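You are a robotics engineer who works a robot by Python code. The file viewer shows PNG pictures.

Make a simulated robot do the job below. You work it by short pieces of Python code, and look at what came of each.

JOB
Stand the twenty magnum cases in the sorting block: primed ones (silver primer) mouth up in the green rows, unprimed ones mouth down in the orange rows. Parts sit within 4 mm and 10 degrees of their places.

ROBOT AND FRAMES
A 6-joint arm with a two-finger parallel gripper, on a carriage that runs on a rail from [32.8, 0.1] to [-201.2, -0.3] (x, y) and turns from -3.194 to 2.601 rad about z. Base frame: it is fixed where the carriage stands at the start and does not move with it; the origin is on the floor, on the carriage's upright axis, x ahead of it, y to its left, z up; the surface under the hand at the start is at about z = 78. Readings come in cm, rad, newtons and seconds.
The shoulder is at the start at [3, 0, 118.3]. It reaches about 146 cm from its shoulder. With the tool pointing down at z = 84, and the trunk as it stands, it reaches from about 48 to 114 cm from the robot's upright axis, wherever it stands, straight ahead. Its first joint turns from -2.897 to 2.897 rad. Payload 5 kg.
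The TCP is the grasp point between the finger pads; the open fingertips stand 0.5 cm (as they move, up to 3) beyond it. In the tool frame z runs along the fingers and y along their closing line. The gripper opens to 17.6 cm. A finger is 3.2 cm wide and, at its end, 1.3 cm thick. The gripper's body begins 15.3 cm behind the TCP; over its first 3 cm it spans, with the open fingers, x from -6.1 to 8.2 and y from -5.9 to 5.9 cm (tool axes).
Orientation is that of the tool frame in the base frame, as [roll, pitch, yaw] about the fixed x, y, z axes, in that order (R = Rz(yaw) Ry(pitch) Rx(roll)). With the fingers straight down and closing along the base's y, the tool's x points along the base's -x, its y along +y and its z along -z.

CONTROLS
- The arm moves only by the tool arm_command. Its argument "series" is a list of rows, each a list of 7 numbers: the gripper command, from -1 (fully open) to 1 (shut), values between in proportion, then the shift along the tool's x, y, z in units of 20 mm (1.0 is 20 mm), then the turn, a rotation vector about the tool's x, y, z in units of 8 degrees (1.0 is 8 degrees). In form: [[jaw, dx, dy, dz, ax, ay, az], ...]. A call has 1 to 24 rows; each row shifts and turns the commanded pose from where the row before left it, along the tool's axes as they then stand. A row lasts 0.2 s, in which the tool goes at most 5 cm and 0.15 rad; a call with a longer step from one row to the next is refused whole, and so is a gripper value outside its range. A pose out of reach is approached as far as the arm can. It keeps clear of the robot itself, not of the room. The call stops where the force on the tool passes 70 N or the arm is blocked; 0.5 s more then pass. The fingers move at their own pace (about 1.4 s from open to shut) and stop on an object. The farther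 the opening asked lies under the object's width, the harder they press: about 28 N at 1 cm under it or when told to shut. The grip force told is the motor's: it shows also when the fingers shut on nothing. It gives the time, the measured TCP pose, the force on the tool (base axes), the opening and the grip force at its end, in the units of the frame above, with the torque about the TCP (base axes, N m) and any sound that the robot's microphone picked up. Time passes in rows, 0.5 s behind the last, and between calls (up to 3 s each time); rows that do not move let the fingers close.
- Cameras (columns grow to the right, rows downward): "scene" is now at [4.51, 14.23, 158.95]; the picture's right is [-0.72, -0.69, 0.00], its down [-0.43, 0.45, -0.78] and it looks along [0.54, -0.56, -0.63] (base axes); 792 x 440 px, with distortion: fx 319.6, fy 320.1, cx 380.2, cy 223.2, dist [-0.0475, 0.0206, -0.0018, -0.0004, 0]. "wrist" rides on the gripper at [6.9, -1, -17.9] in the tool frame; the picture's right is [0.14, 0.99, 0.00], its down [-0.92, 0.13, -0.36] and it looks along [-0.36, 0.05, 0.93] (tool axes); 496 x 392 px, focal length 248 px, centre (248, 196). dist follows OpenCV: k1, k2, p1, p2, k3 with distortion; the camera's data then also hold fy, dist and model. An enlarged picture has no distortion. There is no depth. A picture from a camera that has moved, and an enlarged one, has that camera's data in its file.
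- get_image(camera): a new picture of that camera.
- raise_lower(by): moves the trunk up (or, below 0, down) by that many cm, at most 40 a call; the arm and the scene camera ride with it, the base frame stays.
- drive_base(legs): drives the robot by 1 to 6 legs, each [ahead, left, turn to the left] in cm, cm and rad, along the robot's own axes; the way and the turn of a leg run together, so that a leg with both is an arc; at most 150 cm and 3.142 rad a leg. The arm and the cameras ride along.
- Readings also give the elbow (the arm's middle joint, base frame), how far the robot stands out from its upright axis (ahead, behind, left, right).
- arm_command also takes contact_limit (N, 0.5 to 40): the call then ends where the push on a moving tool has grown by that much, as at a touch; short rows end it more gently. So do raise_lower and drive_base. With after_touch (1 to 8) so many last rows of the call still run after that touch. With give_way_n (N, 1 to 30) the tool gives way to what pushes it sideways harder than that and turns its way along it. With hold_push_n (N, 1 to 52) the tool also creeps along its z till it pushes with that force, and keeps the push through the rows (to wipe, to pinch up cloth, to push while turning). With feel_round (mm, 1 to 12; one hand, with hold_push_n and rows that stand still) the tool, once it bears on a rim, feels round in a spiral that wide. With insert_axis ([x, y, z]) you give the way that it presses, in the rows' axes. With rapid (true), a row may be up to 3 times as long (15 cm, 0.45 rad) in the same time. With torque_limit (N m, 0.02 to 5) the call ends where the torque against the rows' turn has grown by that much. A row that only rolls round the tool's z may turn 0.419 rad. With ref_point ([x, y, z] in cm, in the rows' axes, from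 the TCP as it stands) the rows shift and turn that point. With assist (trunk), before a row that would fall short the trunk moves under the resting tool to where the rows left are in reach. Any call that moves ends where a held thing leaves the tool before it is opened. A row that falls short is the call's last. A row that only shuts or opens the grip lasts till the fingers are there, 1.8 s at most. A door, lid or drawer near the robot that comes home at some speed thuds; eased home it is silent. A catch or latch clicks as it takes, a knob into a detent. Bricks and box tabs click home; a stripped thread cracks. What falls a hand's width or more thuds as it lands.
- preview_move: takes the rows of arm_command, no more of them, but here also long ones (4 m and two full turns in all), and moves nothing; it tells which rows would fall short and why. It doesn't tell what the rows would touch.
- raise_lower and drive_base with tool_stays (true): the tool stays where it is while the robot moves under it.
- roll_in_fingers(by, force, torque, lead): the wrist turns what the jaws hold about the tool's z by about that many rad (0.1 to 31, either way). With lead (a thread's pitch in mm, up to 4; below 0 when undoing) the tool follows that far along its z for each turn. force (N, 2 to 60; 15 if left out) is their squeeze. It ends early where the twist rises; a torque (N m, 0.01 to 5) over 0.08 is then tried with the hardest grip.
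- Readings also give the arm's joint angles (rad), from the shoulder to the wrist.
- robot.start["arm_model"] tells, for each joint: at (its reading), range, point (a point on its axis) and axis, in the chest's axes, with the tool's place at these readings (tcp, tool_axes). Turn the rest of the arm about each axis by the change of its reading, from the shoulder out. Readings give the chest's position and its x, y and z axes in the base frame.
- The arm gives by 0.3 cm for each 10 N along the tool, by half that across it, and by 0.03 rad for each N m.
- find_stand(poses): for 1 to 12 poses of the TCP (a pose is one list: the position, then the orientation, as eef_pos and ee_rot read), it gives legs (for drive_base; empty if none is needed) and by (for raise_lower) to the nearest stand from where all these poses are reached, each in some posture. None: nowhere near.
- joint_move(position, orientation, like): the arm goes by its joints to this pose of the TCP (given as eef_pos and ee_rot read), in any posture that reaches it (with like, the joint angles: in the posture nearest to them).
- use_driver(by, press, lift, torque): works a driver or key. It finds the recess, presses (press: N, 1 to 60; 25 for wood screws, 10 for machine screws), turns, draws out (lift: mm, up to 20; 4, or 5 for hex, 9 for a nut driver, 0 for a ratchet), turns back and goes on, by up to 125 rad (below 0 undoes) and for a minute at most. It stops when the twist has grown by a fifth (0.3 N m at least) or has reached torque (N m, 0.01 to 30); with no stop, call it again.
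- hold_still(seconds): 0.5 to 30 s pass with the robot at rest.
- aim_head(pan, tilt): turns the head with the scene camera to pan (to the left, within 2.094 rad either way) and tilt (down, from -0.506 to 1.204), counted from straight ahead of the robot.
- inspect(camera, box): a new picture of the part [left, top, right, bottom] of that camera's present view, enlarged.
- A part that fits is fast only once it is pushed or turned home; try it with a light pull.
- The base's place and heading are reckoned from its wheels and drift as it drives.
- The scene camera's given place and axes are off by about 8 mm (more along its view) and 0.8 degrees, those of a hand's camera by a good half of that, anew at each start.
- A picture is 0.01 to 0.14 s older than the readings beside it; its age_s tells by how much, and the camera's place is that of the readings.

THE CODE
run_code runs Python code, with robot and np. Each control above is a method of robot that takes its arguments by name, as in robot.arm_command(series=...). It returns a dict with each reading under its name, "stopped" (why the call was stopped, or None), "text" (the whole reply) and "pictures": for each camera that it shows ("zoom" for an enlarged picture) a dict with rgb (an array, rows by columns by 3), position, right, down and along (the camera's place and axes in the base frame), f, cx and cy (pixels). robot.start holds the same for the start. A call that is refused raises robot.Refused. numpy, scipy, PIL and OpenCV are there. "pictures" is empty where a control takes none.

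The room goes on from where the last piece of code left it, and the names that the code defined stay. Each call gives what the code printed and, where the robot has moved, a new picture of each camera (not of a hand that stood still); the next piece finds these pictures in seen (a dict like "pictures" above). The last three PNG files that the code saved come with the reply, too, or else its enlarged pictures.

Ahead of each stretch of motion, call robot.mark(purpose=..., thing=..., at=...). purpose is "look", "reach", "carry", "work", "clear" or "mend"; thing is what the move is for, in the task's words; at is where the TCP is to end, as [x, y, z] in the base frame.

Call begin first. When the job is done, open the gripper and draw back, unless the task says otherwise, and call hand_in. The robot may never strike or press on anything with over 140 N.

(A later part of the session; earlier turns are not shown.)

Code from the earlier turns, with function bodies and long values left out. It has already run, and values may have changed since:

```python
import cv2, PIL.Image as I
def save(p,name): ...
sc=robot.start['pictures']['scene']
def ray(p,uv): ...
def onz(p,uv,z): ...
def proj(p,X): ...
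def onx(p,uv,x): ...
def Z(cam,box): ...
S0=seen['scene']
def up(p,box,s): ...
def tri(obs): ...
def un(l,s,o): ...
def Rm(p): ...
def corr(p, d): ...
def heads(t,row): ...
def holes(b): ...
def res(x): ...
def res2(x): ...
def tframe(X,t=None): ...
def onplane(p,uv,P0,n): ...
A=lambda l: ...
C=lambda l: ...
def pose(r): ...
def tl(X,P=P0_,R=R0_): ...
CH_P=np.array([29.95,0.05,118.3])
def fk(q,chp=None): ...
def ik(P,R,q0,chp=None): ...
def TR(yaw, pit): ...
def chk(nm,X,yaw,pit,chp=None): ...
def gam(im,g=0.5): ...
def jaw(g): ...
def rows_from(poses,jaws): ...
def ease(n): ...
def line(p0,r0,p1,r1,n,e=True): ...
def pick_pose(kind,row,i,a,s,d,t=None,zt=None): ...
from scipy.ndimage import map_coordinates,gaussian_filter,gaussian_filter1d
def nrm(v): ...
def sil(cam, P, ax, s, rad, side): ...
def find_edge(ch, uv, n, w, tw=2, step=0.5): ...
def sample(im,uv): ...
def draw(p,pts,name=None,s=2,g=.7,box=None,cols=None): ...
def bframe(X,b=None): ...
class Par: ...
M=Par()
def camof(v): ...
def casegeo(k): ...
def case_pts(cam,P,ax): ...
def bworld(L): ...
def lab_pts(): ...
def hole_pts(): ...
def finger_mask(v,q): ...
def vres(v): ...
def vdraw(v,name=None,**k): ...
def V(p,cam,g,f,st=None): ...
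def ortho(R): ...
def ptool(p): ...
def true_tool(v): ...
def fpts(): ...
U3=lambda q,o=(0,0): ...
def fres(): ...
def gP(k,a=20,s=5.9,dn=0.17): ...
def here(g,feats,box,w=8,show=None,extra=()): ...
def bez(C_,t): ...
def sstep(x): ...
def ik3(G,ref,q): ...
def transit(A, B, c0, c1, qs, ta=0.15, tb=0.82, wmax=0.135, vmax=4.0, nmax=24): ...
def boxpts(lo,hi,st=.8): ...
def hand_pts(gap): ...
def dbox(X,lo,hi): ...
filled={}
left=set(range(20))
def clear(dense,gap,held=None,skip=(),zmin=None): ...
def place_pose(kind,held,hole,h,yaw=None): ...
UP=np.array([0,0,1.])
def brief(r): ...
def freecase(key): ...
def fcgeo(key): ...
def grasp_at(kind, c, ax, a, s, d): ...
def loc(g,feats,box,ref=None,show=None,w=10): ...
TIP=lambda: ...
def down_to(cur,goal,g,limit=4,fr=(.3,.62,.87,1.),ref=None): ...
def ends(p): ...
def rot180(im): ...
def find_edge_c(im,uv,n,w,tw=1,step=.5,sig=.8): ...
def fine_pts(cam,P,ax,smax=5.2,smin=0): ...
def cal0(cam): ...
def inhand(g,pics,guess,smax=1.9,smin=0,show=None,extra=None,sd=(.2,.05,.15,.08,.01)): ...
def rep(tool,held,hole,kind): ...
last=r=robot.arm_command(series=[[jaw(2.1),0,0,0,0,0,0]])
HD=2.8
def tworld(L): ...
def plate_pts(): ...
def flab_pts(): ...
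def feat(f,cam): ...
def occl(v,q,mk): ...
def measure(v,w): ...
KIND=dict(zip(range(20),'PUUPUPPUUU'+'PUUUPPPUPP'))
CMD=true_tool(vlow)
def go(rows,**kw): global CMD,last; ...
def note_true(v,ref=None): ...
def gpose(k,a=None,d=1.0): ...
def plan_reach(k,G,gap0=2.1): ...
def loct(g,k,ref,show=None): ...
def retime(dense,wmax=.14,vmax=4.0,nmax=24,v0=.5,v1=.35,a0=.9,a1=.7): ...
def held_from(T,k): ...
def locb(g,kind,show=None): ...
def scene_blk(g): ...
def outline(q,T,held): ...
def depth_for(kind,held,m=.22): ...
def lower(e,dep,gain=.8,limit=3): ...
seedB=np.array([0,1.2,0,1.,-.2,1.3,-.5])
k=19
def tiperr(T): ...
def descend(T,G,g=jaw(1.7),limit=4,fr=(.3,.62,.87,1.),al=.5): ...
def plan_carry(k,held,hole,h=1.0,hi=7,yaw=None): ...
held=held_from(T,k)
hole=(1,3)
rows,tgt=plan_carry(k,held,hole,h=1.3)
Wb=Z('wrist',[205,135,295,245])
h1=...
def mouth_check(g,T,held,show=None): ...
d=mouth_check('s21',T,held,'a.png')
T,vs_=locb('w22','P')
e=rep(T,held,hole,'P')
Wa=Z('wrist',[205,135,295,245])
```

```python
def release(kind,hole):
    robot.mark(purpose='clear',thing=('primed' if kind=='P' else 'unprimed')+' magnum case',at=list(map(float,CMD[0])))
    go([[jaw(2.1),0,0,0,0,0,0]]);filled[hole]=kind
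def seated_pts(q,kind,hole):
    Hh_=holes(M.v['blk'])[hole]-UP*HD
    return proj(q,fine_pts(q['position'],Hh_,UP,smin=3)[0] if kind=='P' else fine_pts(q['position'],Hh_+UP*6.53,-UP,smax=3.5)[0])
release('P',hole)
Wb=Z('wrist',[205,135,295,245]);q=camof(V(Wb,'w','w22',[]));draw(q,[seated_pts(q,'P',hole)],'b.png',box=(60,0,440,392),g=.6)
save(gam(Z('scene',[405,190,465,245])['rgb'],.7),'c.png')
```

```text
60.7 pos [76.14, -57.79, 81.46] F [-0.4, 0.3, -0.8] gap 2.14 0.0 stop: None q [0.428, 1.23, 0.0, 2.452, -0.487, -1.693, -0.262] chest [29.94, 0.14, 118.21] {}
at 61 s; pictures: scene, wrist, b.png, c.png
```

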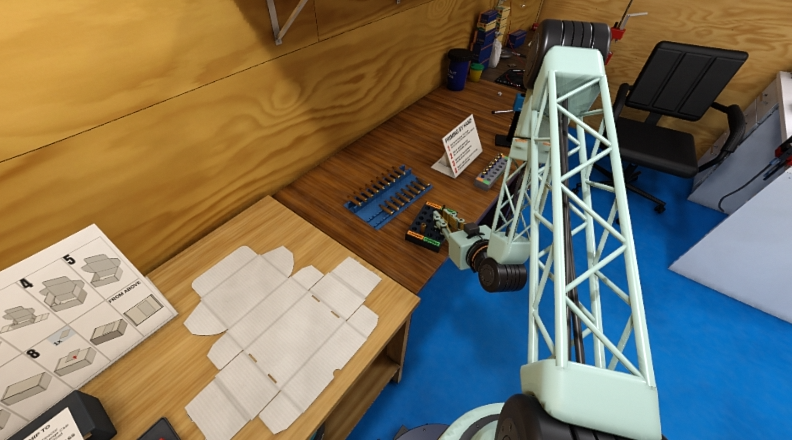

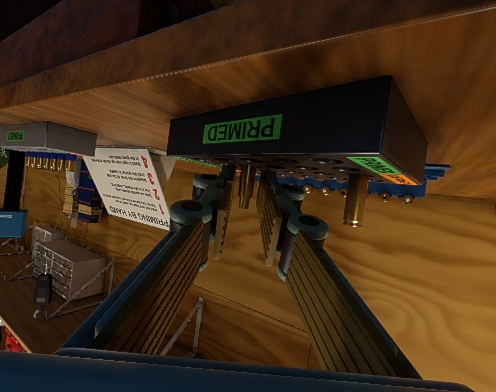

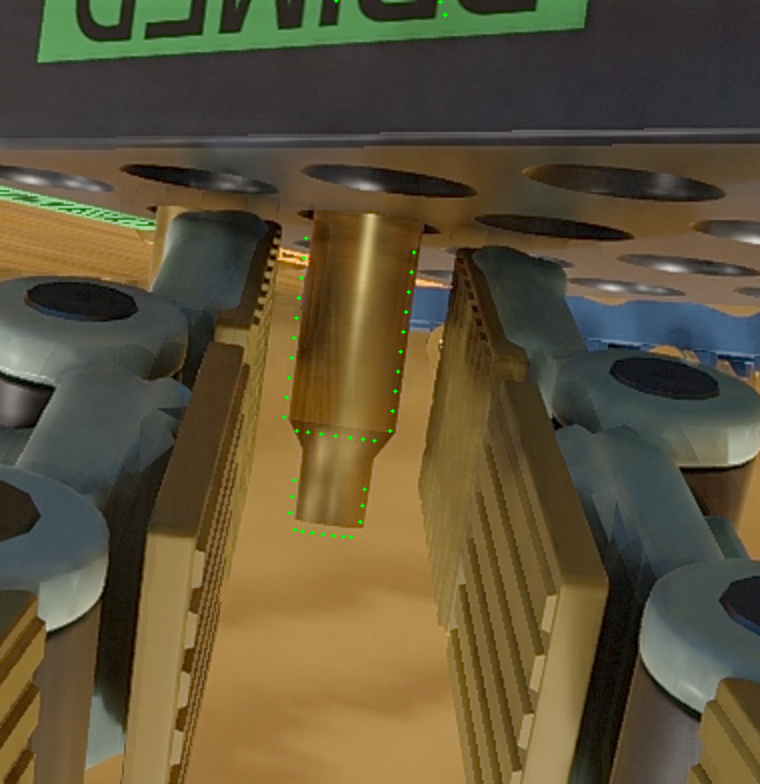

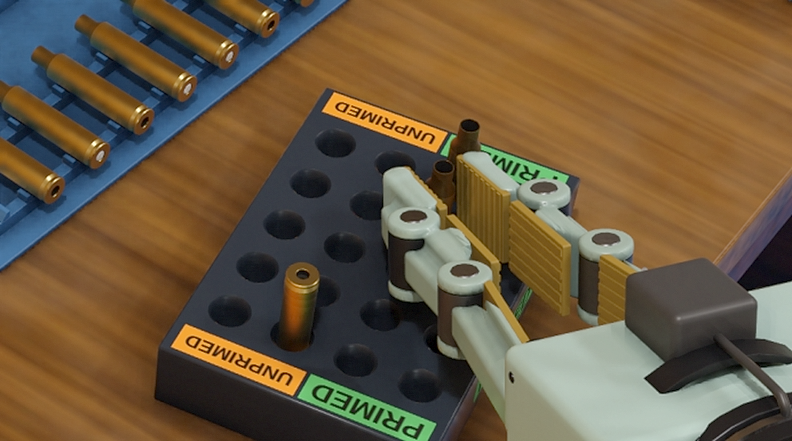

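```python
HD=2.9;GN=[30]
def gid(c): GN[0]+=1;return c+str(GN[0])
def brief(r): print(' ',r['time_s'],'F',r['ft_force'],'gap',r['finger_gap'],r['grasp_force'],'q4,6',r['joint angles'][3],r['joint angles'][5],'STOP: '+str(r['stopped']) if r['stopped'] else '',[l for l in r['text'].split('\n') if 'sound' in l or 'heard' in l or 'thud' in l])
def name(k): return ('primed' if KIND[k]=='P' else 'unprimed')+' magnum case'
S_={}
def tile(p,q=None,pts=None,box=None,g=.6):
    im=draw(q,pts,s=1,box=box,g=g) if pts is not None else gam(up(p,box or (0,0,p['rgb'].shape[1],p['rgb'].shape[0]),1),g)
    return cv2.resize(im,(im.shape[1]*392//im.shape[0],392)) if im.shape[0]!=392 else im
def do_reach(k,a=None,d=1.0):
    G=gpose(k,a,d);cl=clear([G],1.7,skip=[k]);bad=[c for c in cl if c[1]!='fing' and c[0]<1.];assert not bad,bad
    A=CMD;back=-nrm(A[1][:,2]*[1,1,0]);tgt=(G[0]+UP*2.1,G[1])
    ps,dense,info=transit(A,tgt,[back*3.5+UP*1.0,back*4.5+UP*4,back*2+UP*10],[UP*10,UP*5,UP*2.5],last['joint angles'],ta=.12,tb=.85)
    cl0=clear(dense[:14],2.1);cl=clear(dense[14:-6],2.1);print('reach',k,KIND[k],cl0[:3],cl[:2]);assert cl[0][0]>.6 and cl0[0][0]>.05
    rows=rows_from(retime(dense,wmax=.135,v0=.5,v1=.2,nmax=24),[jaw(2.1)]*5+[jaw(1.7)]*24)
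    robot.mark(purpose='reach',thing=name(k),at=list(map(float,G[0])))
    go(rows);assert not last['stopped']
    T,vs_=loct(gid('w'),k,tgt);S_.update(G=G,T=T,tiles=[tile(vs_[2]['p'],box=(110,40,390,392))])
    assert np.linalg.norm(tiperr(T))<.5 and np.std(vres(vs_[0]))<1.5
def do_grip(k):
    G=S_['G'];descend(S_['T'],G);T,vs_=loct(gid('w'),k,G);S_['T']=T;assert not last['stopped']
    do_close(k)
def do_close(k):
    G,T=S_['G'],S_['T'];t=TIP();e=T[0]+T[1]@t-G[0]-G[1]@t;lat=e@G[1][:,1];rows=[]
    assert abs(lat)<.2 and abs(e[2])<.3
    if abs(lat)>.09 or e[2]>.13:
        d=-lat*G[1][:,1]*(abs(lat)>.05)-UP*max(0,e[2]-.04);rows=rows_from([CMD,(CMD[0]+d,CMD[1])],[jaw(1.7)])
    go(rows+[[1,0,0,0,0,0,0]]);assert 1.25<last['finger_gap']<1.42
    if rows: T,vs_=loct(gid('w'),k,G)
    S_['held']=held_from(T,k)
def do_carry(k,hole,yaw=None,hi=7):
    kind=KIND[k];held=S_['held'];h=1.3 if kind=='P' else 1.0
    for hh in(hi,hi+2,hi+4):
        try: rows,tgt=plan_carry(k,held,hole,h=h,hi=hh,yaw=yaw);break
        except AssertionError: rows=None
    assert rows
    dep=depth_for(kind,held,.17);cl=clear([(tgt[0]-UP*x,tgt[1]) for x in np.linspace(0,h+dep,4)],2.1);print('  at hole',cl[:3]);assert cl[0][0]>.1
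    robot.mark(purpose='carry',thing=name(k),at=list(map(float,tgt[0]-UP*(h+dep))))
    go(rows);assert not last['stopped'];left.discard(k);do_check(k,hole)
def do_check(k,hole):
    kind=KIND[k];held=S_['held'];g=gid('w');T,vs_=locb(g,kind);e=rep(T,held,hole,kind)
    p=Z('wrist',[205,135,295,245] if kind=='P' else [210,145,290,220]);q=camof(V(p,'w',g,[]));S_['tiles'].append(tile(p,q,[outline(q,T,held)[::2]],(130,0,370,392)))
    v=V(p,'w',g,[('y',lambda cam:fine_pts(cam,T[0]+T[1]@held[0],T[1]@held[1]))],last);measure(v,8);f,i,ee,n=v['m'][0];rs=vres(v)
    sel=(i>=39) if kind=='P' else (i>=30)&(i<39);sh=np.median(rs[sel]) if sel.sum()>2 else 9;print('  end edges off by %.1f px'%sh)
    S_.update(T=T,e=e)
    if kind=='P':
        d=mouth_check(gid('s'),T,held);S_['d']=d;assert np.linalg.norm(d)<.16
        e[:2]+=.5*(d[0]*nrm(T[1][:,2]*[1,1,0])+d[1]*T[1][:,1])[:2]
    assert abs(sh)<4 and np.linalg.norm(e[:2])<.45
def do_place(k,hole):
    kind=KIND[k];held=S_['held'];dep=depth_for(kind,held,.17)
    lower(S_['e'],dep);g=gid('w');T,vs_=locb(g,kind);e=rep(T,held,hole,kind);S_.update(T=T,e=e,g=g)
    assert not last['stopped'] and e[2]<-dep+.22 and np.linalg.norm(e[:2])<.22 and np.linalg.norm(last['ft_force'])<3.5
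    do_release(k,hole)
def do_release(k,hole):
    kind=KIND[k];release(kind,hole)
    p=Z('wrist',[205,135,295,245] if kind=='P' else [210,145,290,220]);q=camof(V(p,'w',S_['g'],[]));S_['tiles'].append(tile(p,q,[seated_pts(q,kind,hole)[::2]],(130,0,370,392)))
    S_['tiles'].append(tile(Z('scene',[400,190,462,250]),box=(150,0,650,441),g=.7))
def cycle(k,hole,a=None,d=1.0,yaw=None):
    S_['tiles']=[]
    try: do_reach(k,a,d);do_grip(k);do_carry(k,hole,yaw);do_place(k,hole)
    except AssertionError as ex:
        import traceback;print('HALT',traceback.format_exc()[-400:])
    if S_['tiles']: save(np.hstack(S_['tiles']),'a.png')
cycle(2,(2,1))
```

```text
reach 2 U [(0.13, 'fing', 'block', 0), (0.27, 'fing', 'h13', 0), (0.33, 'fing', 'h14', 0)] [(1.44, 'fing', 'h13', 9), (1.85, 'fing', 'c3', 60)]
  63.7 F [-0.1, 0.4, -0.5] gap 1.71 0.1 q4,6 2.155 -0.764  []
w31 [(233, 0.57), (68, 0.58), (75, 0.86)] [-0.     0.086  0.01 ] sd [0.02 0.02 0.02]
  true-cmd tip [0.13 0.01 0.11] rot [ 0.002 -0.    -0.006] | off target: along 0.13 lateral 0.021 z 0.11
  65.1 F [0.1, 0.5, -0.6] gap 1.71 0.0 q4,6 2.147 -0.784  []
w32 [(205, 0.89), (53, 0.88), (47, 1.06)] [-0.047 -0.031  0.031] sd [0.02 0.01 0.01]
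  true-cmd tip [0.05 0.04 0.11] rot [ 0.002 -0.003 -0.005] | off target: along -0.05 lateral 0.041 z 0.04
  65.6 F [0.4, -0.3, 0.1] gap 1.34 27.6 q4,6 2.147 -0.784  []
carry 2 U (2, 1) 23 rows, max 1.4 0.12 [ 0.07  1.11  0.    1.29 -0.11  1.51 -0.11] [(1.29, 'fing', 'c3', 0), (1.41, 'case', 'h20', 66), (2.11, 'fing', 'rails0', 0), (2.13, 'case', 'block', 66)]
  at hole [(0.18, 'fing', 'block', 3), (0.31, 'fing', 'h20', 2), (1.38, 'fing', 'h13', 3)]
  70.7 F [-0.2, 0.7, -0.7] gap 1.34 27.4 q4,6 1.285 1.496  []
w33 [(71, 0.22), (43, 0.29)] [-0.084 -0.029  0.008] sd [0.03 0.03 0.04]
  true-cmd tip [0.11 0.01 0.12] rot [ 0.004  0.001 -0.002]
  low end - hole: fwd -0.074 lat 0.089 z 1.118  tilt fwd -0.2 lat 0.0 deg
  end edges off by 1.0 px
  72.7 F [-0.1, 1.6, -0.7] gap 1.34 27.9 q4,6 1.278 1.466  []
w34 [(94, 0.36), (66, 0.3)] [ 0.013  0.057 -0.067] sd [0.03 0.03 0.03]
  true-cmd tip [ 0.03  0.08 -0.02] rot [ 0.004 -0.001 -0.003]
  low end - hole: fwd 0.085 lat 0.022 z -2.044  tilt fwd -0.1 lat 0.0 deg
  73.3 F [0.0, 1.0, -0.2] gap 2.1 0.1 q4,6 1.278 1.466  []
at 73 s; pictures: scene, wrist, a.png
```

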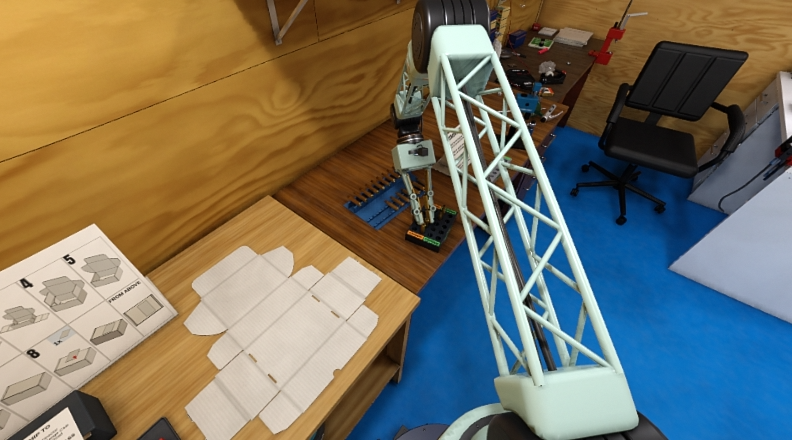

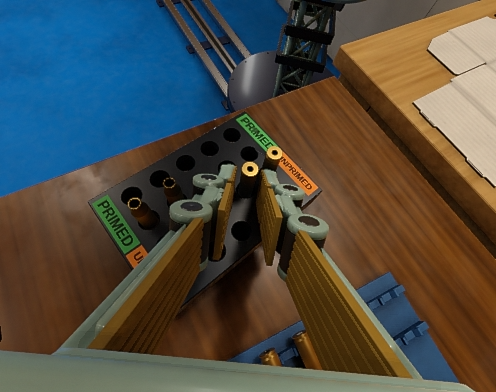

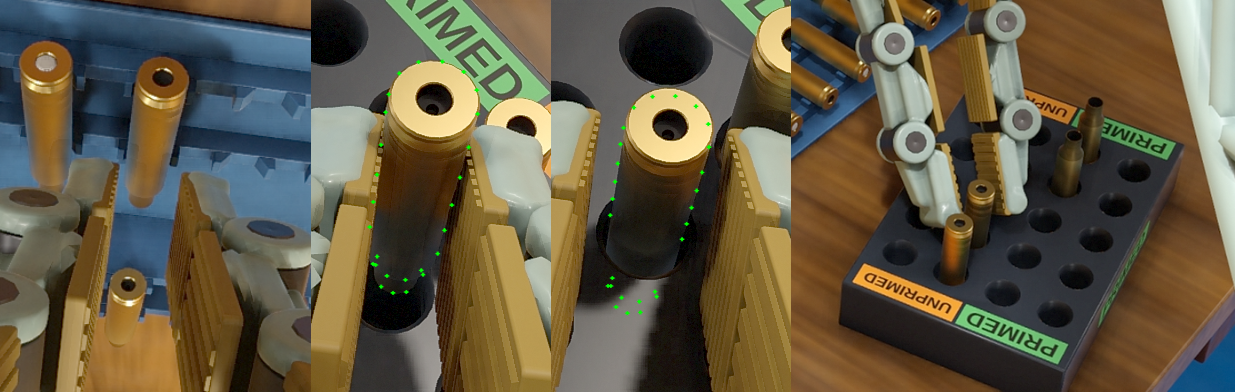

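```python
cycle(18,(1,2),a=22,d=.98)
```

```text
reach 18 P [(0.06, 'fing', 'block', 0), (0.25, 'fing', 'h20', 0), (0.28, 'fing', 'h21', 0)] [(1.85, 'fing', 'c17', 60), (1.98, 'fing', 'c18', 60)]
  76.4 F [0.7, 1.3, -0.3] gap 1.7 0.0 q4,6 0.562 1.534  []
w35 [(107, 0.69), (347, 0.81), (111, 1.12)] [-0.055  0.037 -0.187] sd [0.02 0.02 0.02]
  true-cmd tip [-0.02 -0.03 -0.04] rot [ 0.004  0.003 -0.003] | off target: along -0.01 lateral -0.034 z -0.04
  77.7 F [-0.7, -0.3, 0.6] gap 1.7 0.0 q4,6 0.567 1.511  []
w36 [(101, 0.74), (323, 0.8), (84, 1.22)] [-0.028  0.103 -0.171] sd [0.02 0.02 0.02]
  true-cmd tip [-0.05 -0.09  0.09] rot [ 0.003  0.001 -0.003] | off target: along -0.07 lateral -0.068 z 0.10
  78.3 F [0.4, -0.1, 0.1] gap 1.32 27.7 q4,6 0.567 1.51  []
carry 18 P (1, 2) 24 rows, max 2.7 0.116 [ 0.4   1.15  0.    2.55 -0.46 -1.68 -0.25] [(1.14, 'case', 'h13', 58), (1.26, 'fing', 'h13', 66), (1.3, 'fing', 'h21', 66), (1.33, 'fing', 'c17', 0)]
  at hole [(0.17, 'fing', 'block', 3), (0.4, 'fing', 'h13', 3), (0.4, 'fing', 'h21', 2)]
  83.4 F [-0.5, 0.5, -0.9] gap 1.32 28.1 q4,6 2.531 -1.721  []
w37 [(218, 0.61), (194, 0.66)] [0.03  0.029 0.029] sd [0.02 0.02 0.02]
  true-cmd tip [-0.04  0.16 -0.  ] rot [-0.004 -0.004 -0.003]
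  low end - hole: fwd -0.111 lat 0.107 z 1.294  tilt fwd -0.3 lat -0.0 deg
  end edges off by -2.8 px
  mouth seen - predicted: fwd 0.105 lat -0.028 (area 586)
  84.9 F [0.7, -0.4, -0.5] gap 1.32 27.6 q4,6 2.508 -1.724  []
w39 [(142, 0.54), (91, 0.46)] [ 0.183  0.122 -0.101] sd [0.02 0.02 0.03]
  true-cmd tip [ 0.03  0.08 -0.  ] rot [-0.003 -0.001 -0.003]
  low end - hole: fwd 0.030 lat 0.004 z -0.514  tilt fwd -0.1 lat -0.0 deg
  85.4 F [1.1, -0.1, 0.1] gap 2.13 0.0 q4,6 2.508 -1.724  []
at 85 s; pictures: scene, wrist, a.png
```

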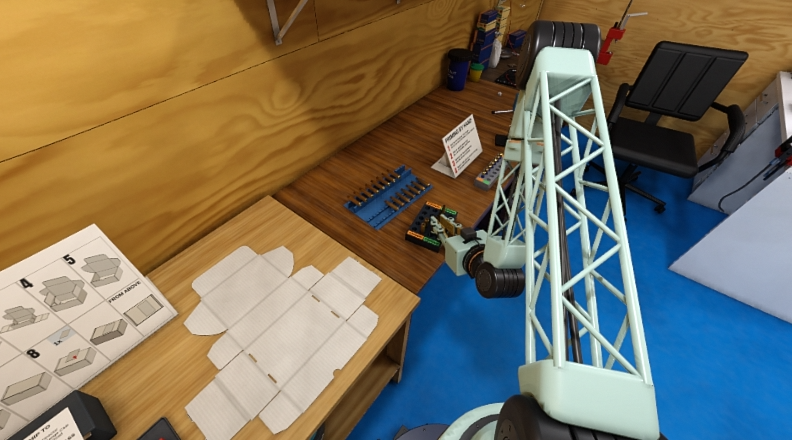

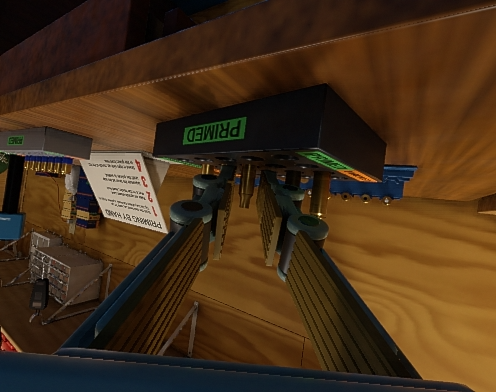

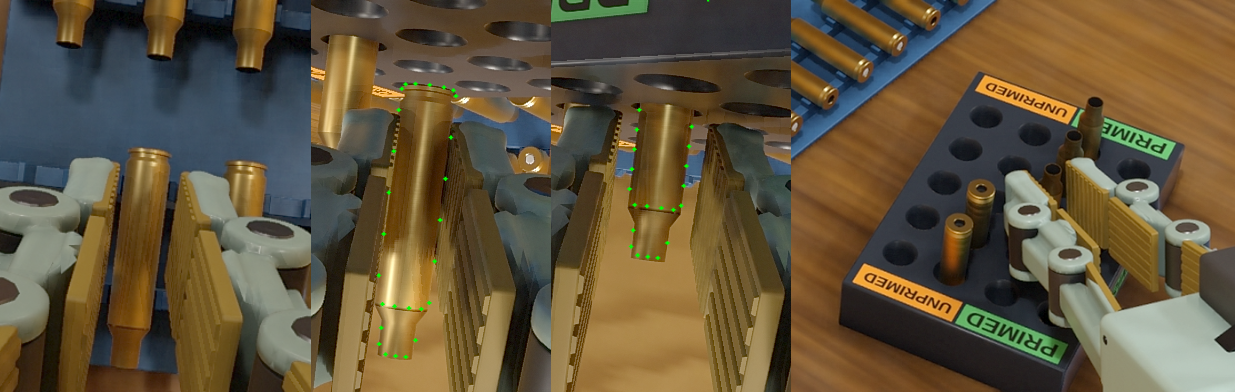

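```python
hP=lambda a_:(lambda G,k:held_from(G,k))(gpose(5,a_),5)
hU=held_from(gpose(4),4)
for dz in(0,8,12,16):
    c=CH_P+[0,0,dz];o=[]
    for hl,a_ in(((1,1),22),((1,0),22),((1,0),30),((0,2),22),((0,1),30),((0,0),30),((0,0),35)):
        Pp,Rp=place_pose('P',hP(a_),hl,-.6);sd_=np.array([.4,1.2,0,2.4,-.5,-1.6,-.3])
        q,_=ik(Pp,Rp,sd_,c);q2,_=ik(Pp+UP*7,Rp,sd_,c);o.append('%s a%d j4 %.2f/%.2f j6 %.2f'%(hl,a_,q[3],q2[3],q[5]))
    q,e=ik(*gpose(16,22),seedB,c);q3,e3=ik(*place_pose('U',hU,(3,4),-2),seedB,c)
    print(dz,o,'P16 j4 %.2f'%q[3],'U34 j4 %.2f j6 %.2f j2 %.2f'%(q3[3],q3[5],q3[1]))
```

```text
0 ['(1, 1) a22 j4 2.55/2.63 j6 -1.80', '(1, 0) a22 j4 2.60/2.68 j6 -1.88', '(1, 0) a30 j4 2.62/2.68 j6 -1.66', '(0, 2) a22 j4 2.52/2.59 j6 -1.72', '(0, 1) a30 j4 2.58/2.64 j6 -1.59', '(0, 0) a30 j4 2.63/2.70 j6 -1.67', '(0, 0) a35 j4 2.63/2.68 j6 -1.52'] P16 j4 0.80 U34 j4 0.93 j6 1.68 j2 1.30
8 ['(1, 1) a22 j4 2.45/2.54 j6 -1.83', '(1, 0) a22 j4 2.50/2.59 j6 -1.91', '(1, 0) a30 j4 2.53/2.61 j6 -1.72', '(0, 2) a22 j4 2.42/2.51 j6 -1.76', '(0, 1) a30 j4 2.50/2.57 j6 -1.64', '(0, 0) a30 j4 2.54/2.62 j6 -1.72', '(0, 0) a35 j4 2.55/2.62 j6 -1.59'] P16 j4 0.75 U34 j4 0.87 j6 1.65 j2 1.40
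12 ['(1, 1) a22 j4 2.40/2.49 j6 -1.84', '(1, 0) a22 j4 2.44/2.54 j6 -1.91', '(1, 0) a30 j4 2.47/2.56 j6 -1.73', '(0, 2) a22 j4 2.36/2.46 j6 -1.76', '(0, 1) a30 j4 2.44/2.53 j6 -1.66', '(0, 0) a30 j4 2.49/2.58 j6 -1.73', '(0, 0) a35 j4 2.50/2.58 j6 -1.61'] P16 j4 0.72 U34 j4 0.82 j6 1.64 j2 1.46
16 ['(1, 1) a22 j4 2.33/2.44 j6 -1.84', '(1, 0) a22 j4 2.37/2.48 j6 -1.91', '(1, 0) a30 j4 2.42/2.51 j6 -1.74', '(0, 2) a22 j4 2.30/2.41 j6 -1.77', '(0, 1) a30 j4 2.39/2.48 j6 -1.67', '(0, 0) a30 j4 2.43/2.53 j6 -1.74', '(0, 0) a35 j4 2.45/2.54 j6 -1.62'] P16 j4 0.66 U34 j4 0.76 j6 1.63 j2 1.52
at 85 s; pictures: none, as the robot has not moved
```

```python
q0_=corr(sc,M.v['ds']);q1_=corr(S0,M.v['ds'])
print('bracket foot',tri([(q0_,(262,85)),(q1_,(279,43))]))
save(gam(up(sc,(200,0,440,100),5),.8),'a.png')
print('on wall',onx(q0_,[(226,20),(232,28)],134))
for k in(10,14,16):
  for dz in(0,16):
    c=CH_P+[0,0,dz];G=gpose(k,22);q,_=ik(G[0]+UP*5,G[1],seedB,c);pts=fk(q,c)[2];print(k,dz,'elbow',pts[3].round(0),'fore',pts[4].round(0),'wrist',pts[5].round(0))
```

```text
bracket foot (array([136.847, -50.659, 124.494]), [array([-0. ,  0.1]), array([ 0. , -0.1])])
on wall [[134.    -40.784 148.651]
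 [134.    -42.266 146.096]]
10 0 elbow [ 85. -30. 144.] fore [ 98. -37. 138.] wrist [119. -48. 117.]
10 16 elbow [ 88. -32. 149.] fore [100. -38. 141.] wrist [119. -48. 117.]
14 0 elbow [ 83. -37. 139.] fore [ 96. -45. 135.] wrist [118. -60. 117.]
14 16 elbow [ 86. -38. 144.] fore [ 98. -46. 138.] wrist [118. -60. 117.]
16 0 elbow [ 82. -40. 135.] fore [ 95. -49. 132.] wrist [117. -66. 117.]
16 16 elbow [ 84. -41. 139.] fore [ 96. -50. 135.] wrist [117. -66. 117.]
at 85 s; pictures: a.png
```

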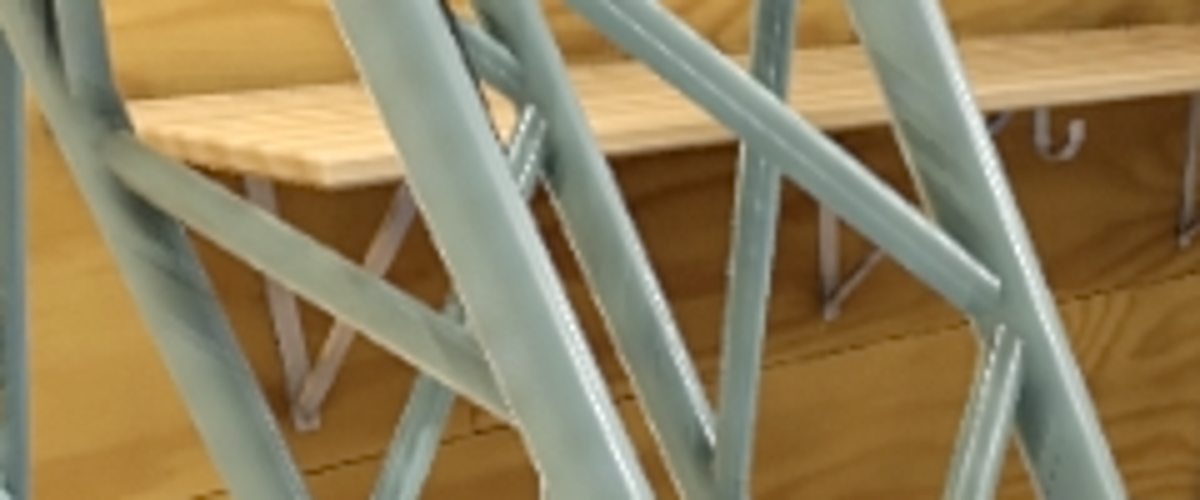

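```python
print('shelf corner',onz(q0_,[(265.6,33),(320,26.5)],148.6))
def armcheck(ps,q0):
    q=np.array(q0,float);best=99;j4=0;j6=0
    for P,R in ps:
        sd_=np.array([.3,1.1,0,2.,-.6,-1.,0]) if R[2,0]<-.3 else seedB if R[2,0]>0.1 else None
        if sd_ is None: sd_=q
        q,e=ik(P,R,sd_);pts=fk(q)[2];t=np.linspace(0,1,8)[:,None]
        X=np.r_[pts[3]+(pts[4]-pts[3])*t,pts[4]+(pts[5]-pts[4])*t];rad=np.r_[np.full(8,7.5),np.linspace(7.5,5.5,8)]
        best=min(best,(dbox(X,[102,-300,146],[140,-39,149])-rad).min());j4=max(j4,q[3]);j6=max(j6,abs(q[5]))
    return round(float(best),1),round(float(j4),2),round(float(j6),2)
_retime=retime
def retime(dense,**kw):
    ps=_retime(dense,**kw);a_=armcheck(ps,last['joint angles']);print('  shelf, j4, j6:',a_)
    if a_[0]<2 or a_[1]>2.56 or a_[2]>1.97: raise RuntimeError('arm limits %s'%(a_,))
    return ps
for k in(10,14,16):
    G=gpose(k,22);print(k,[armcheck([(G[0]+UP*h,G[1])],seedB)[0] for h in(0,3,6,9)])
cycle(4,(2,2))
```

```text
shelf corner [[ 92.293 -32.471 148.6  ]
 [ 93.318 -51.018 148.6  ]]
10 [4.8, 3.0, 1.3, 0.1]
14 [8.6, 6.6, 4.8, 3.3]
16 [11.4, 9.4, 7.5, 5.9]
reach 4 U [(0.18, 'fing', 'block', 0), (0.27, 'fing', 'h12', 0), (0.36, 'fing', 'h13', 0)] [(1.23, 'fing', 'h12', 8), (1.64, 'fing', 'h21', 9)]
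  shelf, j4, j6: (27.7, 2.57, 1.75)
Traceback (most recent call last):
  File "code64", line 19, in <module>
    cycle(4,(2,2))
    ~~~~~^^^^^^^^^
  File "code60", line 61, in cycle
    try: do_reach(k,a,d);do_grip(k);do_carry(k,hole,yaw);do_place(k,hole)
         ~~~~~~~~^^^^^^^
  File "code60", line 15, in do_reach
    rows=rows_from(retime(dense,wmax=.135,v0=.5,v1=.2,nmax=24),[jaw(2.1)]*5+[jaw(1.7)]*24)
                   ~~~~~~^^^^^^^^^^^^^^^^^^^^^^^^^^^^^^^^^^^^^
  File "code64", line 15, in retime
    if a_[0]<2 or a_[1]>2.56 or a_[2]>1.97: raise RuntimeError('arm limits %s'%(a_,))
                                            ^^^^^^^^^^^^^^^^^^^^^^^^^^^^^^^^^^^^^^^^^
RuntimeError: arm limits (27.7, 2.57, 1.75)
at 85 s; pictures: none, as the robot has not moved
```

```python
def ony(p,uv,y): d=ray(p,uv);return p['position']+d*((y-p['position'][1])/d[:,1])[:,None]
c_=onx(q0_,[(215.5,20.8)],137)[0];print('back corner',c_)
print('front top, bottom',ony(q0_,[(265.6,32.6),(265.6,37.5)],c_[1]))
print('bracket top, strut top',ony(q0_,[(251.5,35.5),(282,36.5)],-50.7))
sN=robot.get_image(camera='scene')['pictures']['scene'];print(onx(corr(sN,M.v['ds']),[(279,43),(270,0)],136.8),ony(corr(sN,M.v['ds']),[(303,0)],-50.7))
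```

```text
back corner [137.    -38.256 148.413]
front top, bottom [[102.928 -38.256 147.371]
 [103.458 -38.256 146.056]]
bracket top, strut top [[137.244 -50.7   142.681]
 [115.044 -50.7   144.181]]
[[136.8   -50.574 124.498]
 [136.8   -50.547 135.628]] [[122.774 -50.7   137.456]]
at 85 s; pictures: none, as the robot has not moved
```

```python
def retime(dense,**kw):
    ps=_retime(dense,**kw);a_=armcheck(ps,last['joint angles']);print('  shelf, j4, j6:',a_)
    assert a_[0]>=2.3 and a_[1]<=2.555 and a_[2]<=1.97,'arm limits'
    return ps
def do_reach(k,a=None,d=1.0):
    G=gpose(k,a,d);cl=clear([G],1.7,skip=[k]);bad=[c for c in cl if c[1]!='fing' and c[0]<1.];assert not bad,bad
    A=CMD;back=-nrm(A[1][:,2]*[1,1,0]);tgt=(G[0]+UP*2.1,G[1]);rows=None;X_=np.array([-1.,0,0])
    for c0,c1,ta,tb in(([back*3.5+UP*1.0,back*4.5+UP*4,back*2+UP*10],[UP*10,UP*5,UP*2.5],.12,.85),
                 ([back*3.5+UP*1.0,back*4.5+UP*4,back*2+UP*11],[UP*7+X_*3,UP*2.5+X_,UP*1.2],.12,.9),
                 ([back*3.+UP*1.2,back*3+UP*5,UP*11],[UP*10,UP*5,UP*2.5],.08,.8),
                 ([back*2.6+UP*1.4,back*2+UP*6,UP*12-back*2],[UP*10,UP*5,UP*2.5],.06,.75),
                 ([back*4+UP*1.2,back*5+UP*5,back*3+UP*13],[UP*13,UP*6,UP*2.5],.12,.85)):
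        ps,dense,info=transit(A,tgt,c0,c1,last['joint angles'],ta=ta,tb=tb)
        cl0=clear(dense[:14],2.1);cl=clear(dense[14:-6],2.1);print('reach',k,KIND[k],cl0[:3],cl[:2])
        try:
            assert cl[0][0]>.6 and cl0[0][0]>0.0
            rows=rows_from(retime(dense,wmax=.135,v0=.5,v1=.2,nmax=24),[jaw(2.1)]*5+[jaw(1.7)]*24);break
        except AssertionError: pass
    assert rows,'no path'
    robot.mark(purpose='reach',thing=name(k),at=list(map(float,G[0])))
    go(rows);assert not last['stopped']
    T,vs_=loct(gid('w'),k,tgt);S_.update(G=G,T=T,tiles=[tile(vs_[2]['p'],box=(110,40,390,392))])
    assert np.linalg.norm(tiperr(T))<.5 and np.std(vres(vs_[0]))<1.5
def plan_carry(k,held,hole,h=1.0,hi=7,yaw=None):
    tgt=place_pose(KIND[k],held,hole,h,yaw);X_=np.array([-1.,0,0])
    c0,ta=([UP*3.5,UP*6+X_*2,UP*8+X_*6],.07) if k in(10,14,15) else ([UP*4,UP*8,UP*10],.11)
    ps,dense,info=transit(CMD,tgt,c0,[UP*hi,UP*hi*.7,UP*2],last['joint angles'],ta=ta,tb=.85)
    cl=clear(dense[8:-6],1.32,held,skip=[k]);print('carry',k,KIND[k],hole,cl[:3]);assert cl[0][0]>.5,'path'
    rows=rows_from(retime(dense,wmax=.12,v0=.35,v1=.2,a0=.25,nmax=24),[1]*24);A_=np.array(rows)
    assert (np.linalg.norm(A_[:,4:],axis=1)*np.radians(8)).max()<.149
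    return rows,tgt
cycle(4,(2,2))
```

```text
reach 4 U [(0.18, 'fing', 'block', 0), (0.27, 'fing', 'h12', 0), (0.36, 'fing', 'h13', 0)] [(1.23, 'fing', 'h12', 8), (1.64, 'fing', 'h21', 9)]
  shelf, j4, j6: (27.7, 2.57, 1.75)
reach 4 U [(0.18, 'fing', 'block', 0), (0.27, 'fing', 'h12', 0), (0.36, 'fing', 'h13', 0)] [(1.21, 'fing', 'c3', 60), (1.22, 'fing', 'c5', 60)]
  shelf, j4, j6: (27.7, 2.57, 1.75)
reach 4 U [(0.18, 'fing', 'block', 0), (0.27, 'fing', 'h12', 0), (0.36, 'fing', 'h13', 0)] [(0.93, 'fing', 'h12', 5), (1.43, 'fing', 'h21', 4)]
  shelf, j4, j6: (27.7, 2.55, 1.73)
  88.5 F [-0.3, -0.3, -0.5] gap 1.7 0.1 q4,6 2.053 -0.714  []
w40 [(186, 0.67), (109, 0.77), (89, 0.87)] [ 0.052 -0.018  0.052] sd [0.02 0.02 0.01]
  true-cmd tip [-0.14 -0.16  0.09] rot [ 0.002 -0.003 -0.001] | off target: along -0.13 lateral -0.171 z 0.09
  89.8 F [-0.6, 0.3, 0.1] gap 1.7 0.0 q4,6 2.042 -0.728  []
w41 [(164, 0.84), (90, 1.02), (49, 1.09)] [-0.011 -0.008 -0.017] sd [0.01 0.01 0.01]
  true-cmd tip [ 0.01 -0.1  -0.04] rot [ 0.003 -0.005 -0.001] | off target: along 0.05 lateral -0.009 z -0.10
  90.6 F [-0.4, 0.1, -0.3] gap 1.31 27.7 q4,6 2.042 -0.728  []
carry 4 U (2, 2) [(1.24, 'fing', 'c3', 0), (1.36, 'fing', 'c5', 0), (1.41, 'case', 'h21', 66)]
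  shelf, j4, j6: (8.8, 2.07, 1.55)
  at hole [(0.18, 'fing', 'block', 3), (0.18, 'fing', 'h12', 3), (0.18, 'fing', 'h21', 3)]
  95.8 F [0.4, 0.3, -0.7] gap 1.31 27.7 q4,6 1.206 1.539  []
w42 [(99, 0.28), (77, 0.37)] [ 0.049  0.043 -0.018] sd [0.03 0.03 0.03]
  true-cmd tip [ 0.16  0.04 -0.18] rot [ 0.003  0.002 -0.003]
  low end - hole: fwd -0.101 lat 0.134 z 0.817  tilt fwd -0.2 lat 0.0 deg
  end edges off by -1.6 px
  97.6 F [0.6, 0.1, -1.3] gap 1.31 27.3 q4,6 1.203 1.515  []
w43 [(107, 0.29), (86, 0.32)] [ 0.049 -0.103  0.161] sd [0.03 0.03 0.03]
  true-cmd tip [ 0.06  0.04 -0.03] rot [ 0.005 -0.001 -0.005]
  low end - hole: fwd 0.055 lat -0.032 z -1.653  tilt fwd -0.1 lat 0.0 deg
  98.1 F [-0.2, 0.5, 0.1] gap 2.1 0.0 q4,6 1.203 1.513  []
at 98 s; pictures: scene, wrist, a.png
```

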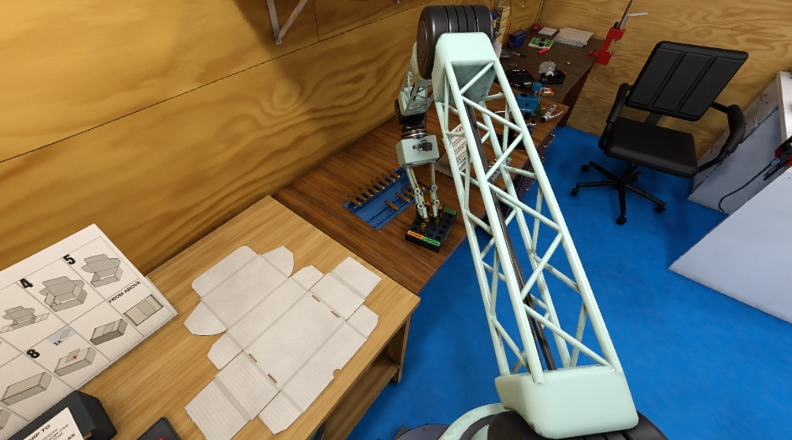

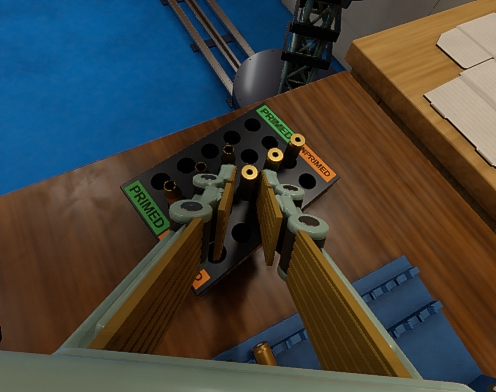

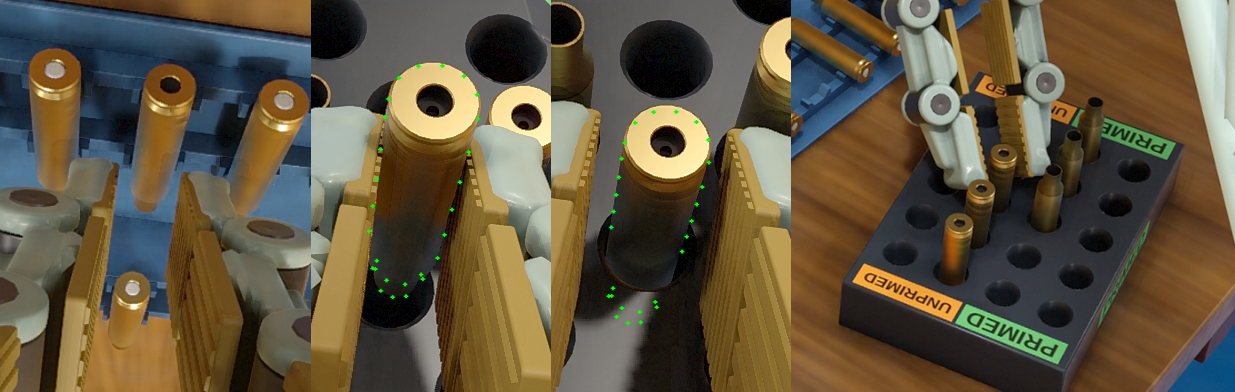

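```python
cycle(10,(0,4),a=20,d=.98)
```

```text
reach 10 P [(0.1, 'fing', 'h21', 0), (0.11, 'fing', 'h12', 0), (0.13, 'fing', 'h13', 0)] [(1.86, 'fing', 'c11', 60), (1.86, 'fing', 'h22', 0)]
  shelf, j4, j6: (1.1, 1.24, 1.58)
reach 10 P [(0.1, 'fing', 'h21', 0), (0.11, 'fing', 'h12', 0), (0.13, 'fing', 'h13', 0)] [(1.23, 'fing', 'c11', 60), (1.39, 'fing', 'c10', 60)]
  shelf, j4, j6: (1.9, 1.24, 1.58)
reach 10 P [(0.1, 'fing', 'h21', 0), (0.11, 'fing', 'h12', 0), (0.13, 'fing', 'h13', 0)] [(1.64, 'fing', 'h22', 0), (1.86, 'fing', 'c11', 60)]
  shelf, j4, j6: (1.0, 1.29, 1.56)
reach 10 P [(0.1, 'fing', 'h21', 0), (0.11, 'fing', 'h12', 0), (0.13, 'fing', 'h13', 0)] [(1.56, 'fing', 'h22', 0), (1.86, 'fing', 'c11', 60)]
  shelf, j4, j6: (1.1, 1.33, 1.54)
reach 10 P [(0.1, 'fing', 'h21', 0), (0.11, 'fing', 'h12', 0), (0.13, 'fing', 'h13', 0)] [(1.97, 'fing', 'c11', 60), (2.1, 'fing', 'c10', 60)]
  shelf, j4, j6: (0.8, 1.24, 1.6)
HALT Traceback (most recent call last):
  File "code60", line 61, in cycle
    try: do_reach(k,a,d);do_grip(k);do_carry(k,hole,yaw);do_place(k,hole)
         ~~~~~~~~^^^^^^^
  File "code66", line 20, in do_reach
    assert rows,'no path'
           ^^^^
AssertionError: no path
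at 98 s; pictures: none, as the robot has not moved
```

```python
CH0=CH_P.copy();sF=np.array([.4,1.2,0,2.4,-.5,-1.6,-.3]);hU55=held_from(gpose(17,55),17)
for dx in(0,-3,-5,-7,-10):
  for dz in(0,6,12,16):
    CH_P=CH0+[dx,0,dz];G=gpose(10,20);sh_=[armcheck([(G[0]+UP*h,G[1])],seedB)[0] for h in(2,6)]
    o=[]
    for hl,a_ in(((1,0),26),((0,0),32)):
        Pp,Rp=place_pose('P',hP(a_),hl,-.6);q,_=ik(Pp,Rp,sF);q2,_=ik(Pp+UP*6,Rp,sF);o+=[round(q2[3],2),round(q[5],2)]
    q,e=ik(*gpose(16,20),seedB);q3,e3=ik(*place_pose('U',hU55,(3,4),-2),seedB)
    print(dx,dz,'shelf',sh_,'P j4,j6',np.array(o),'P16 j4 %.2f e %.1f'%(q[3],e),'U34 j4 %.2f j6 %.2f'%(q3[3],q3[5]))
CH_P=CH0.copy()
```

```text
0 0 shelf [3.1, 1.1] P j4,j6 [ 2.67 -1.77  2.69 -1.61] P16 j4 0.86 e 0.0 U34 j4 1.15 j6 1.42
0 6 shelf [1.5, -0.8] P j4,j6 [ 2.61 -1.81  2.64 -1.66] P16 j4 0.83 e 0.0 U34 j4 1.12 j6 1.37
0 12 shelf [0.1, -2.4] P j4,j6 [ 2.54 -1.82  2.57 -1.69] P16 j4 0.78 e 0.0 U34 j4 1.08 j6 1.34
0 16 shelf [-0.7, -3.2] P j4,j6 [ 2.49 -1.83  2.52 -1.7 ] P16 j4 0.74 e 0.0 U34 j4 1.04 j6 1.32
-3 0 shelf [5.0, 3.0] P j4,j6 [ 2.64 -1.74  2.66 -1.58] P16 j4 0.71 e 0.0 U34 j4 1.06 j6 1.47
-3 6 shelf [3.4, 1.2] P j4,j6 [ 2.58 -1.78  2.61 -1.64] P16 j4 0.68 e 0.0 U34 j4 1.03 j6 1.43
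-3 12 shelf [2.2, -0.3] P j4,j6 [ 2.51 -1.8   2.54 -1.67] P16 j4 0.62 e 0.0 U34 j4 0.99 j6 1.40
-3 16 shelf [1.5, -1.1] P j4,j6 [ 2.46 -1.8   2.5  -1.68] P16 j4 0.56 e 0.0 U34 j4 0.95 j6 1.39
-5 0 shelf [6.4, 4.4] P j4,j6 [ 2.62 -1.72  2.63 -1.56] P16 j4 0.59 e 0.0 U34 j4 1.00 j6 1.51
-5 6 shelf [4.9, 2.7] P j4,j6 [ 2.56 -1.76  2.59 -1.62] P16 j4 0.55 e 0.0 U34 j4 0.97 j6 1.47
-5 12 shelf [3.7, 1.2] P j4,j6 [ 2.49 -1.78  2.53 -1.65] P16 j4 0.46 e 0.0 U34 j4 0.92 j6 1.44
-5 16 shelf [3.1, 0.4] P j4,j6 [ 2.44 -1.78  2.48 -1.66] P16 j4 0.36 e 0.0 U34 j4 0.88 j6 1.43
-7 0 shelf [8.0, 5.9] P j4,j6 [ 2.59 -1.69  2.61 -1.54] P16 j4 0.41 e 0.0 U34 j4 0.93 j6 1.55
-7 6 shelf [6.5, 4.2] P j4,j6 [ 2.54 -1.73  2.57 -1.59] P16 j4 0.33 e 0.0 U34 j4 0.90 j6 1.51
-7 12 shelf [5.3, 2.8] P j4,j6 [ 2.47 -1.75  2.51 -1.62] P16 j4 0.16 e 0.3 U34 j4 0.84 j6 1.49
-7 16 shelf [4.8, 2.1] P j4,j6 [ 2.42 -1.76  2.46 -1.64] P16 j4 0.16 e 0.7 U34 j4 0.80 j6 1.48
-10 0 shelf [10.6, 8.5] P j4,j6 [ 2.56 -1.64  2.57 -1.49] P16 j4 0.16 e 1.1 U34 j4 0.81 j6 1.62
-10 6 shelf [9.2, 6.8] P j4,j6 [ 2.5  -1.69  2.53 -1.55] P16 j4 0.16 e 1.4 U34 j4 0.78 j6 1.59
-10 12 shelf [8.2, 5.6] P j4,j6 [ 2.44 -1.71  2.47 -1.59] P16 j4 0.16 e 1.9 U34 j4 0.71 j6 1.57
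-10 16 shelf [7.8, 5.0] P j4,j6 [ 2.39 -1.72  2.43 -1.6 ] P16 j4 0.16 e 2.4 U34 j4 0.65 j6 1.57
at 98 s; pictures: none, as the robot has not moved
```

```python
cycle(16,(0,4),a=22,d=.98)
```

```text
reach 16 P [(0.1, 'fing', 'h21', 0), (0.11, 'fing', 'h12', 0), (0.13, 'fing', 'h13', 0)] [(1.86, 'fing', 'c15', 60), (1.87, 'fing', 'c17', 60)]
  shelf, j4, j6: (6.4, 1.2, 1.58)
  101.2 F [-0.3, -0.8, -0.6] gap 1.73 0.1 q4,6 0.792 1.414  []
w44 [(156, 0.68), (239, 0.76), (107, 1.05)] [-0.127  0.065 -0.027] sd [0.02 0.02 0.01]
  true-cmd tip [ 0.15 -0.05  0.2 ] rot [ 0.001  0.007 -0.004] | off target: along 0.16 lateral -0.041 z 0.20
  102.5 F [0.8, -0.3, -1.2] gap 1.73 0.1 q4,6 0.789 1.393  []
w45 [(143, 0.66), (238, 0.83), (79, 1.29)] [-0.08   0.077 -0.004] sd [0.02 0.02 0.01]
  true-cmd tip [ 0.14 -0.13  0.01] rot [ 0.001  0.007 -0.003] | off target: along 0.04 lateral -0.087 z -0.10
  103.3 F [0.2, -0.6, 0.4] gap 1.3 27.7 q4,6 0.791 1.393  []
carry 16 P (0, 4) [(0.91, 'case', 'h14', 57), (1.13, 'fing', 'h14', 66), (1.24, 'fing', 'c15', 0)]
  shelf, j4, j6: (5.1, 2.46, 1.56)
  at hole [(0.17, 'fing', 'block', 3), (0.18, 'fing', 'h14', 3), (0.27, 'fing', 'h13', 2)]
  108.5 F [0.1, -0.2, 0.1] gap 1.3 27.5 q4,6 2.431 -1.55  []
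w46 [(194, 0.57), (105, 0.52)] [-0.024  0.11  -0.067] sd [0.02 0.02 0.02]
  true-cmd tip [ 0.18 -0.2  -0.04] rot [ 0.004  0.002 -0.003]
  low end - hole: fwd 0.254 lat -0.059 z 1.262  tilt fwd 0.2 lat -0.0 deg
  end edges off by -3.6 px
  mouth seen - predicted: fwd 0.183 lat -0.054 (area 526)
HALT ~~^^^^^^^^^^^^
  File "code60", line 39, in do_carry
    go(rows);assert not last['stopped'];left.discard(k);do_check(k,hole)
                                                        ~~~~~~~~^^^^^^^^
  File "code60", line 47, in do_check
    d=mouth_check(gid('s'),T,held);S_['d']=d;assert np.linalg.norm(d)<.16
                                                    ^^^^^^^^^^^^^^^^^^^^^
AssertionError
at 109 s; pictures: scene, wrist, a.png
```

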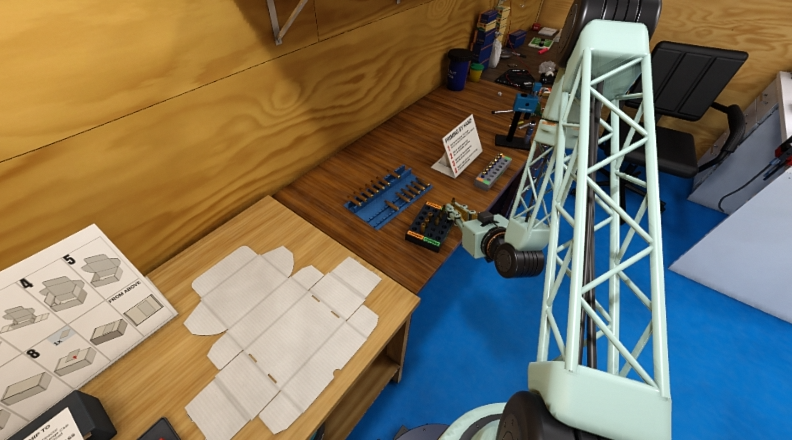

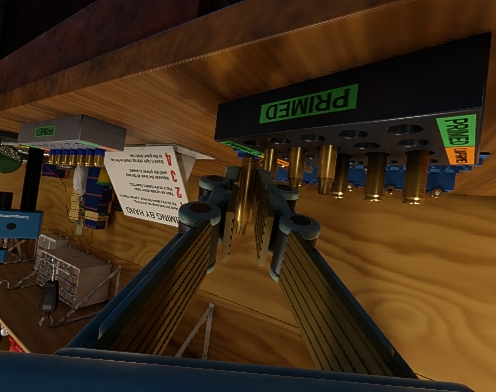

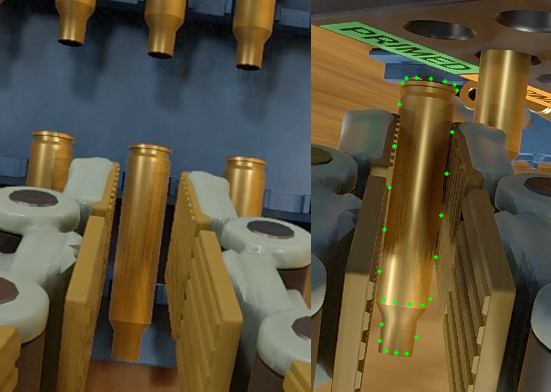

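```python
def refine_held(g,T,held,p):
    # slide along the axis from the hand camera's mouth and shoulder edges
    for it in range(2):
        fn=lambda cam,h=held:fine_pts(cam,T[0]+T[1]@h[0],T[1]@h[1])
        v=V(p,'w',g,[('y',fn)],last);measure(v,8 if it==0 else 4);i=v['m'][0][1];r0=vres(v);sel=i>=39
        h2=(held[0]+held[1]*.1,held[1]);v['m']=[((('y',lambda cam:fine_pts(cam,T[0]+T[1]@h2[0],T[1]@h2[1]))),)+v['m'][0][1:]];r1=vres(v)
        sft=-np.median(r0[sel])/np.median((r1-r0)[sel])*.1;held=(held[0]+held[1]*sft,held[1])
        hd=(i>=30)&(i<39);print('  slide %.3f, head edge off %.1f px'%(sft,np.median(r0[hd]) if hd.sum()>2 else 99))
    return held
k,hole=16,(0,4);T=S_['T'];g='w46';p=Z('wrist',[205,135,295,245])
h2=refine_held(g,T,S_['held'],p);d=mouth_check(gid('s'),T,h2,'b.png')
Wh=Z('wrist',[222,125,284,174]);h1=inhand(g,[Wh,p],h2,smax=.9,show='c.png');print(S_['held'],h2);mouth_check(gid('s'),T,h1)
rep(T,h2,hole,'P');rep(T,h1,hole,'P')
```

```text
slide 0.085, head edge off 2.5 px
  slide 0.000, head edge off -0.5 px
  mouth seen - predicted: fwd 0.102 lat 0.001 (area 523)
  in hand [ 2.241 -0.001  3.155  0.379 -0.003] +- [0.01  0.002 0.024 0.008 0.001] [(29, 1.36), (47, 0.58)]
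(array([2.293, 0.   , 3.229]), array([-0.925,  0.   , -0.381])) (array([2.214, 0.   , 3.197]), array([-0.925,  0.   , -0.381]))
  mouth seen - predicted: fwd 0.082 lat 0.019 (area 525)
  low end - hole: fwd 0.254 lat -0.059 z 1.347  tilt fwd 0.2 lat -0.0 deg
  low end - hole: fwd 0.205 lat -0.060 z 1.339  tilt fwd 0.9 lat -0.2 deg
at 109 s; pictures: b.png, c.png
```

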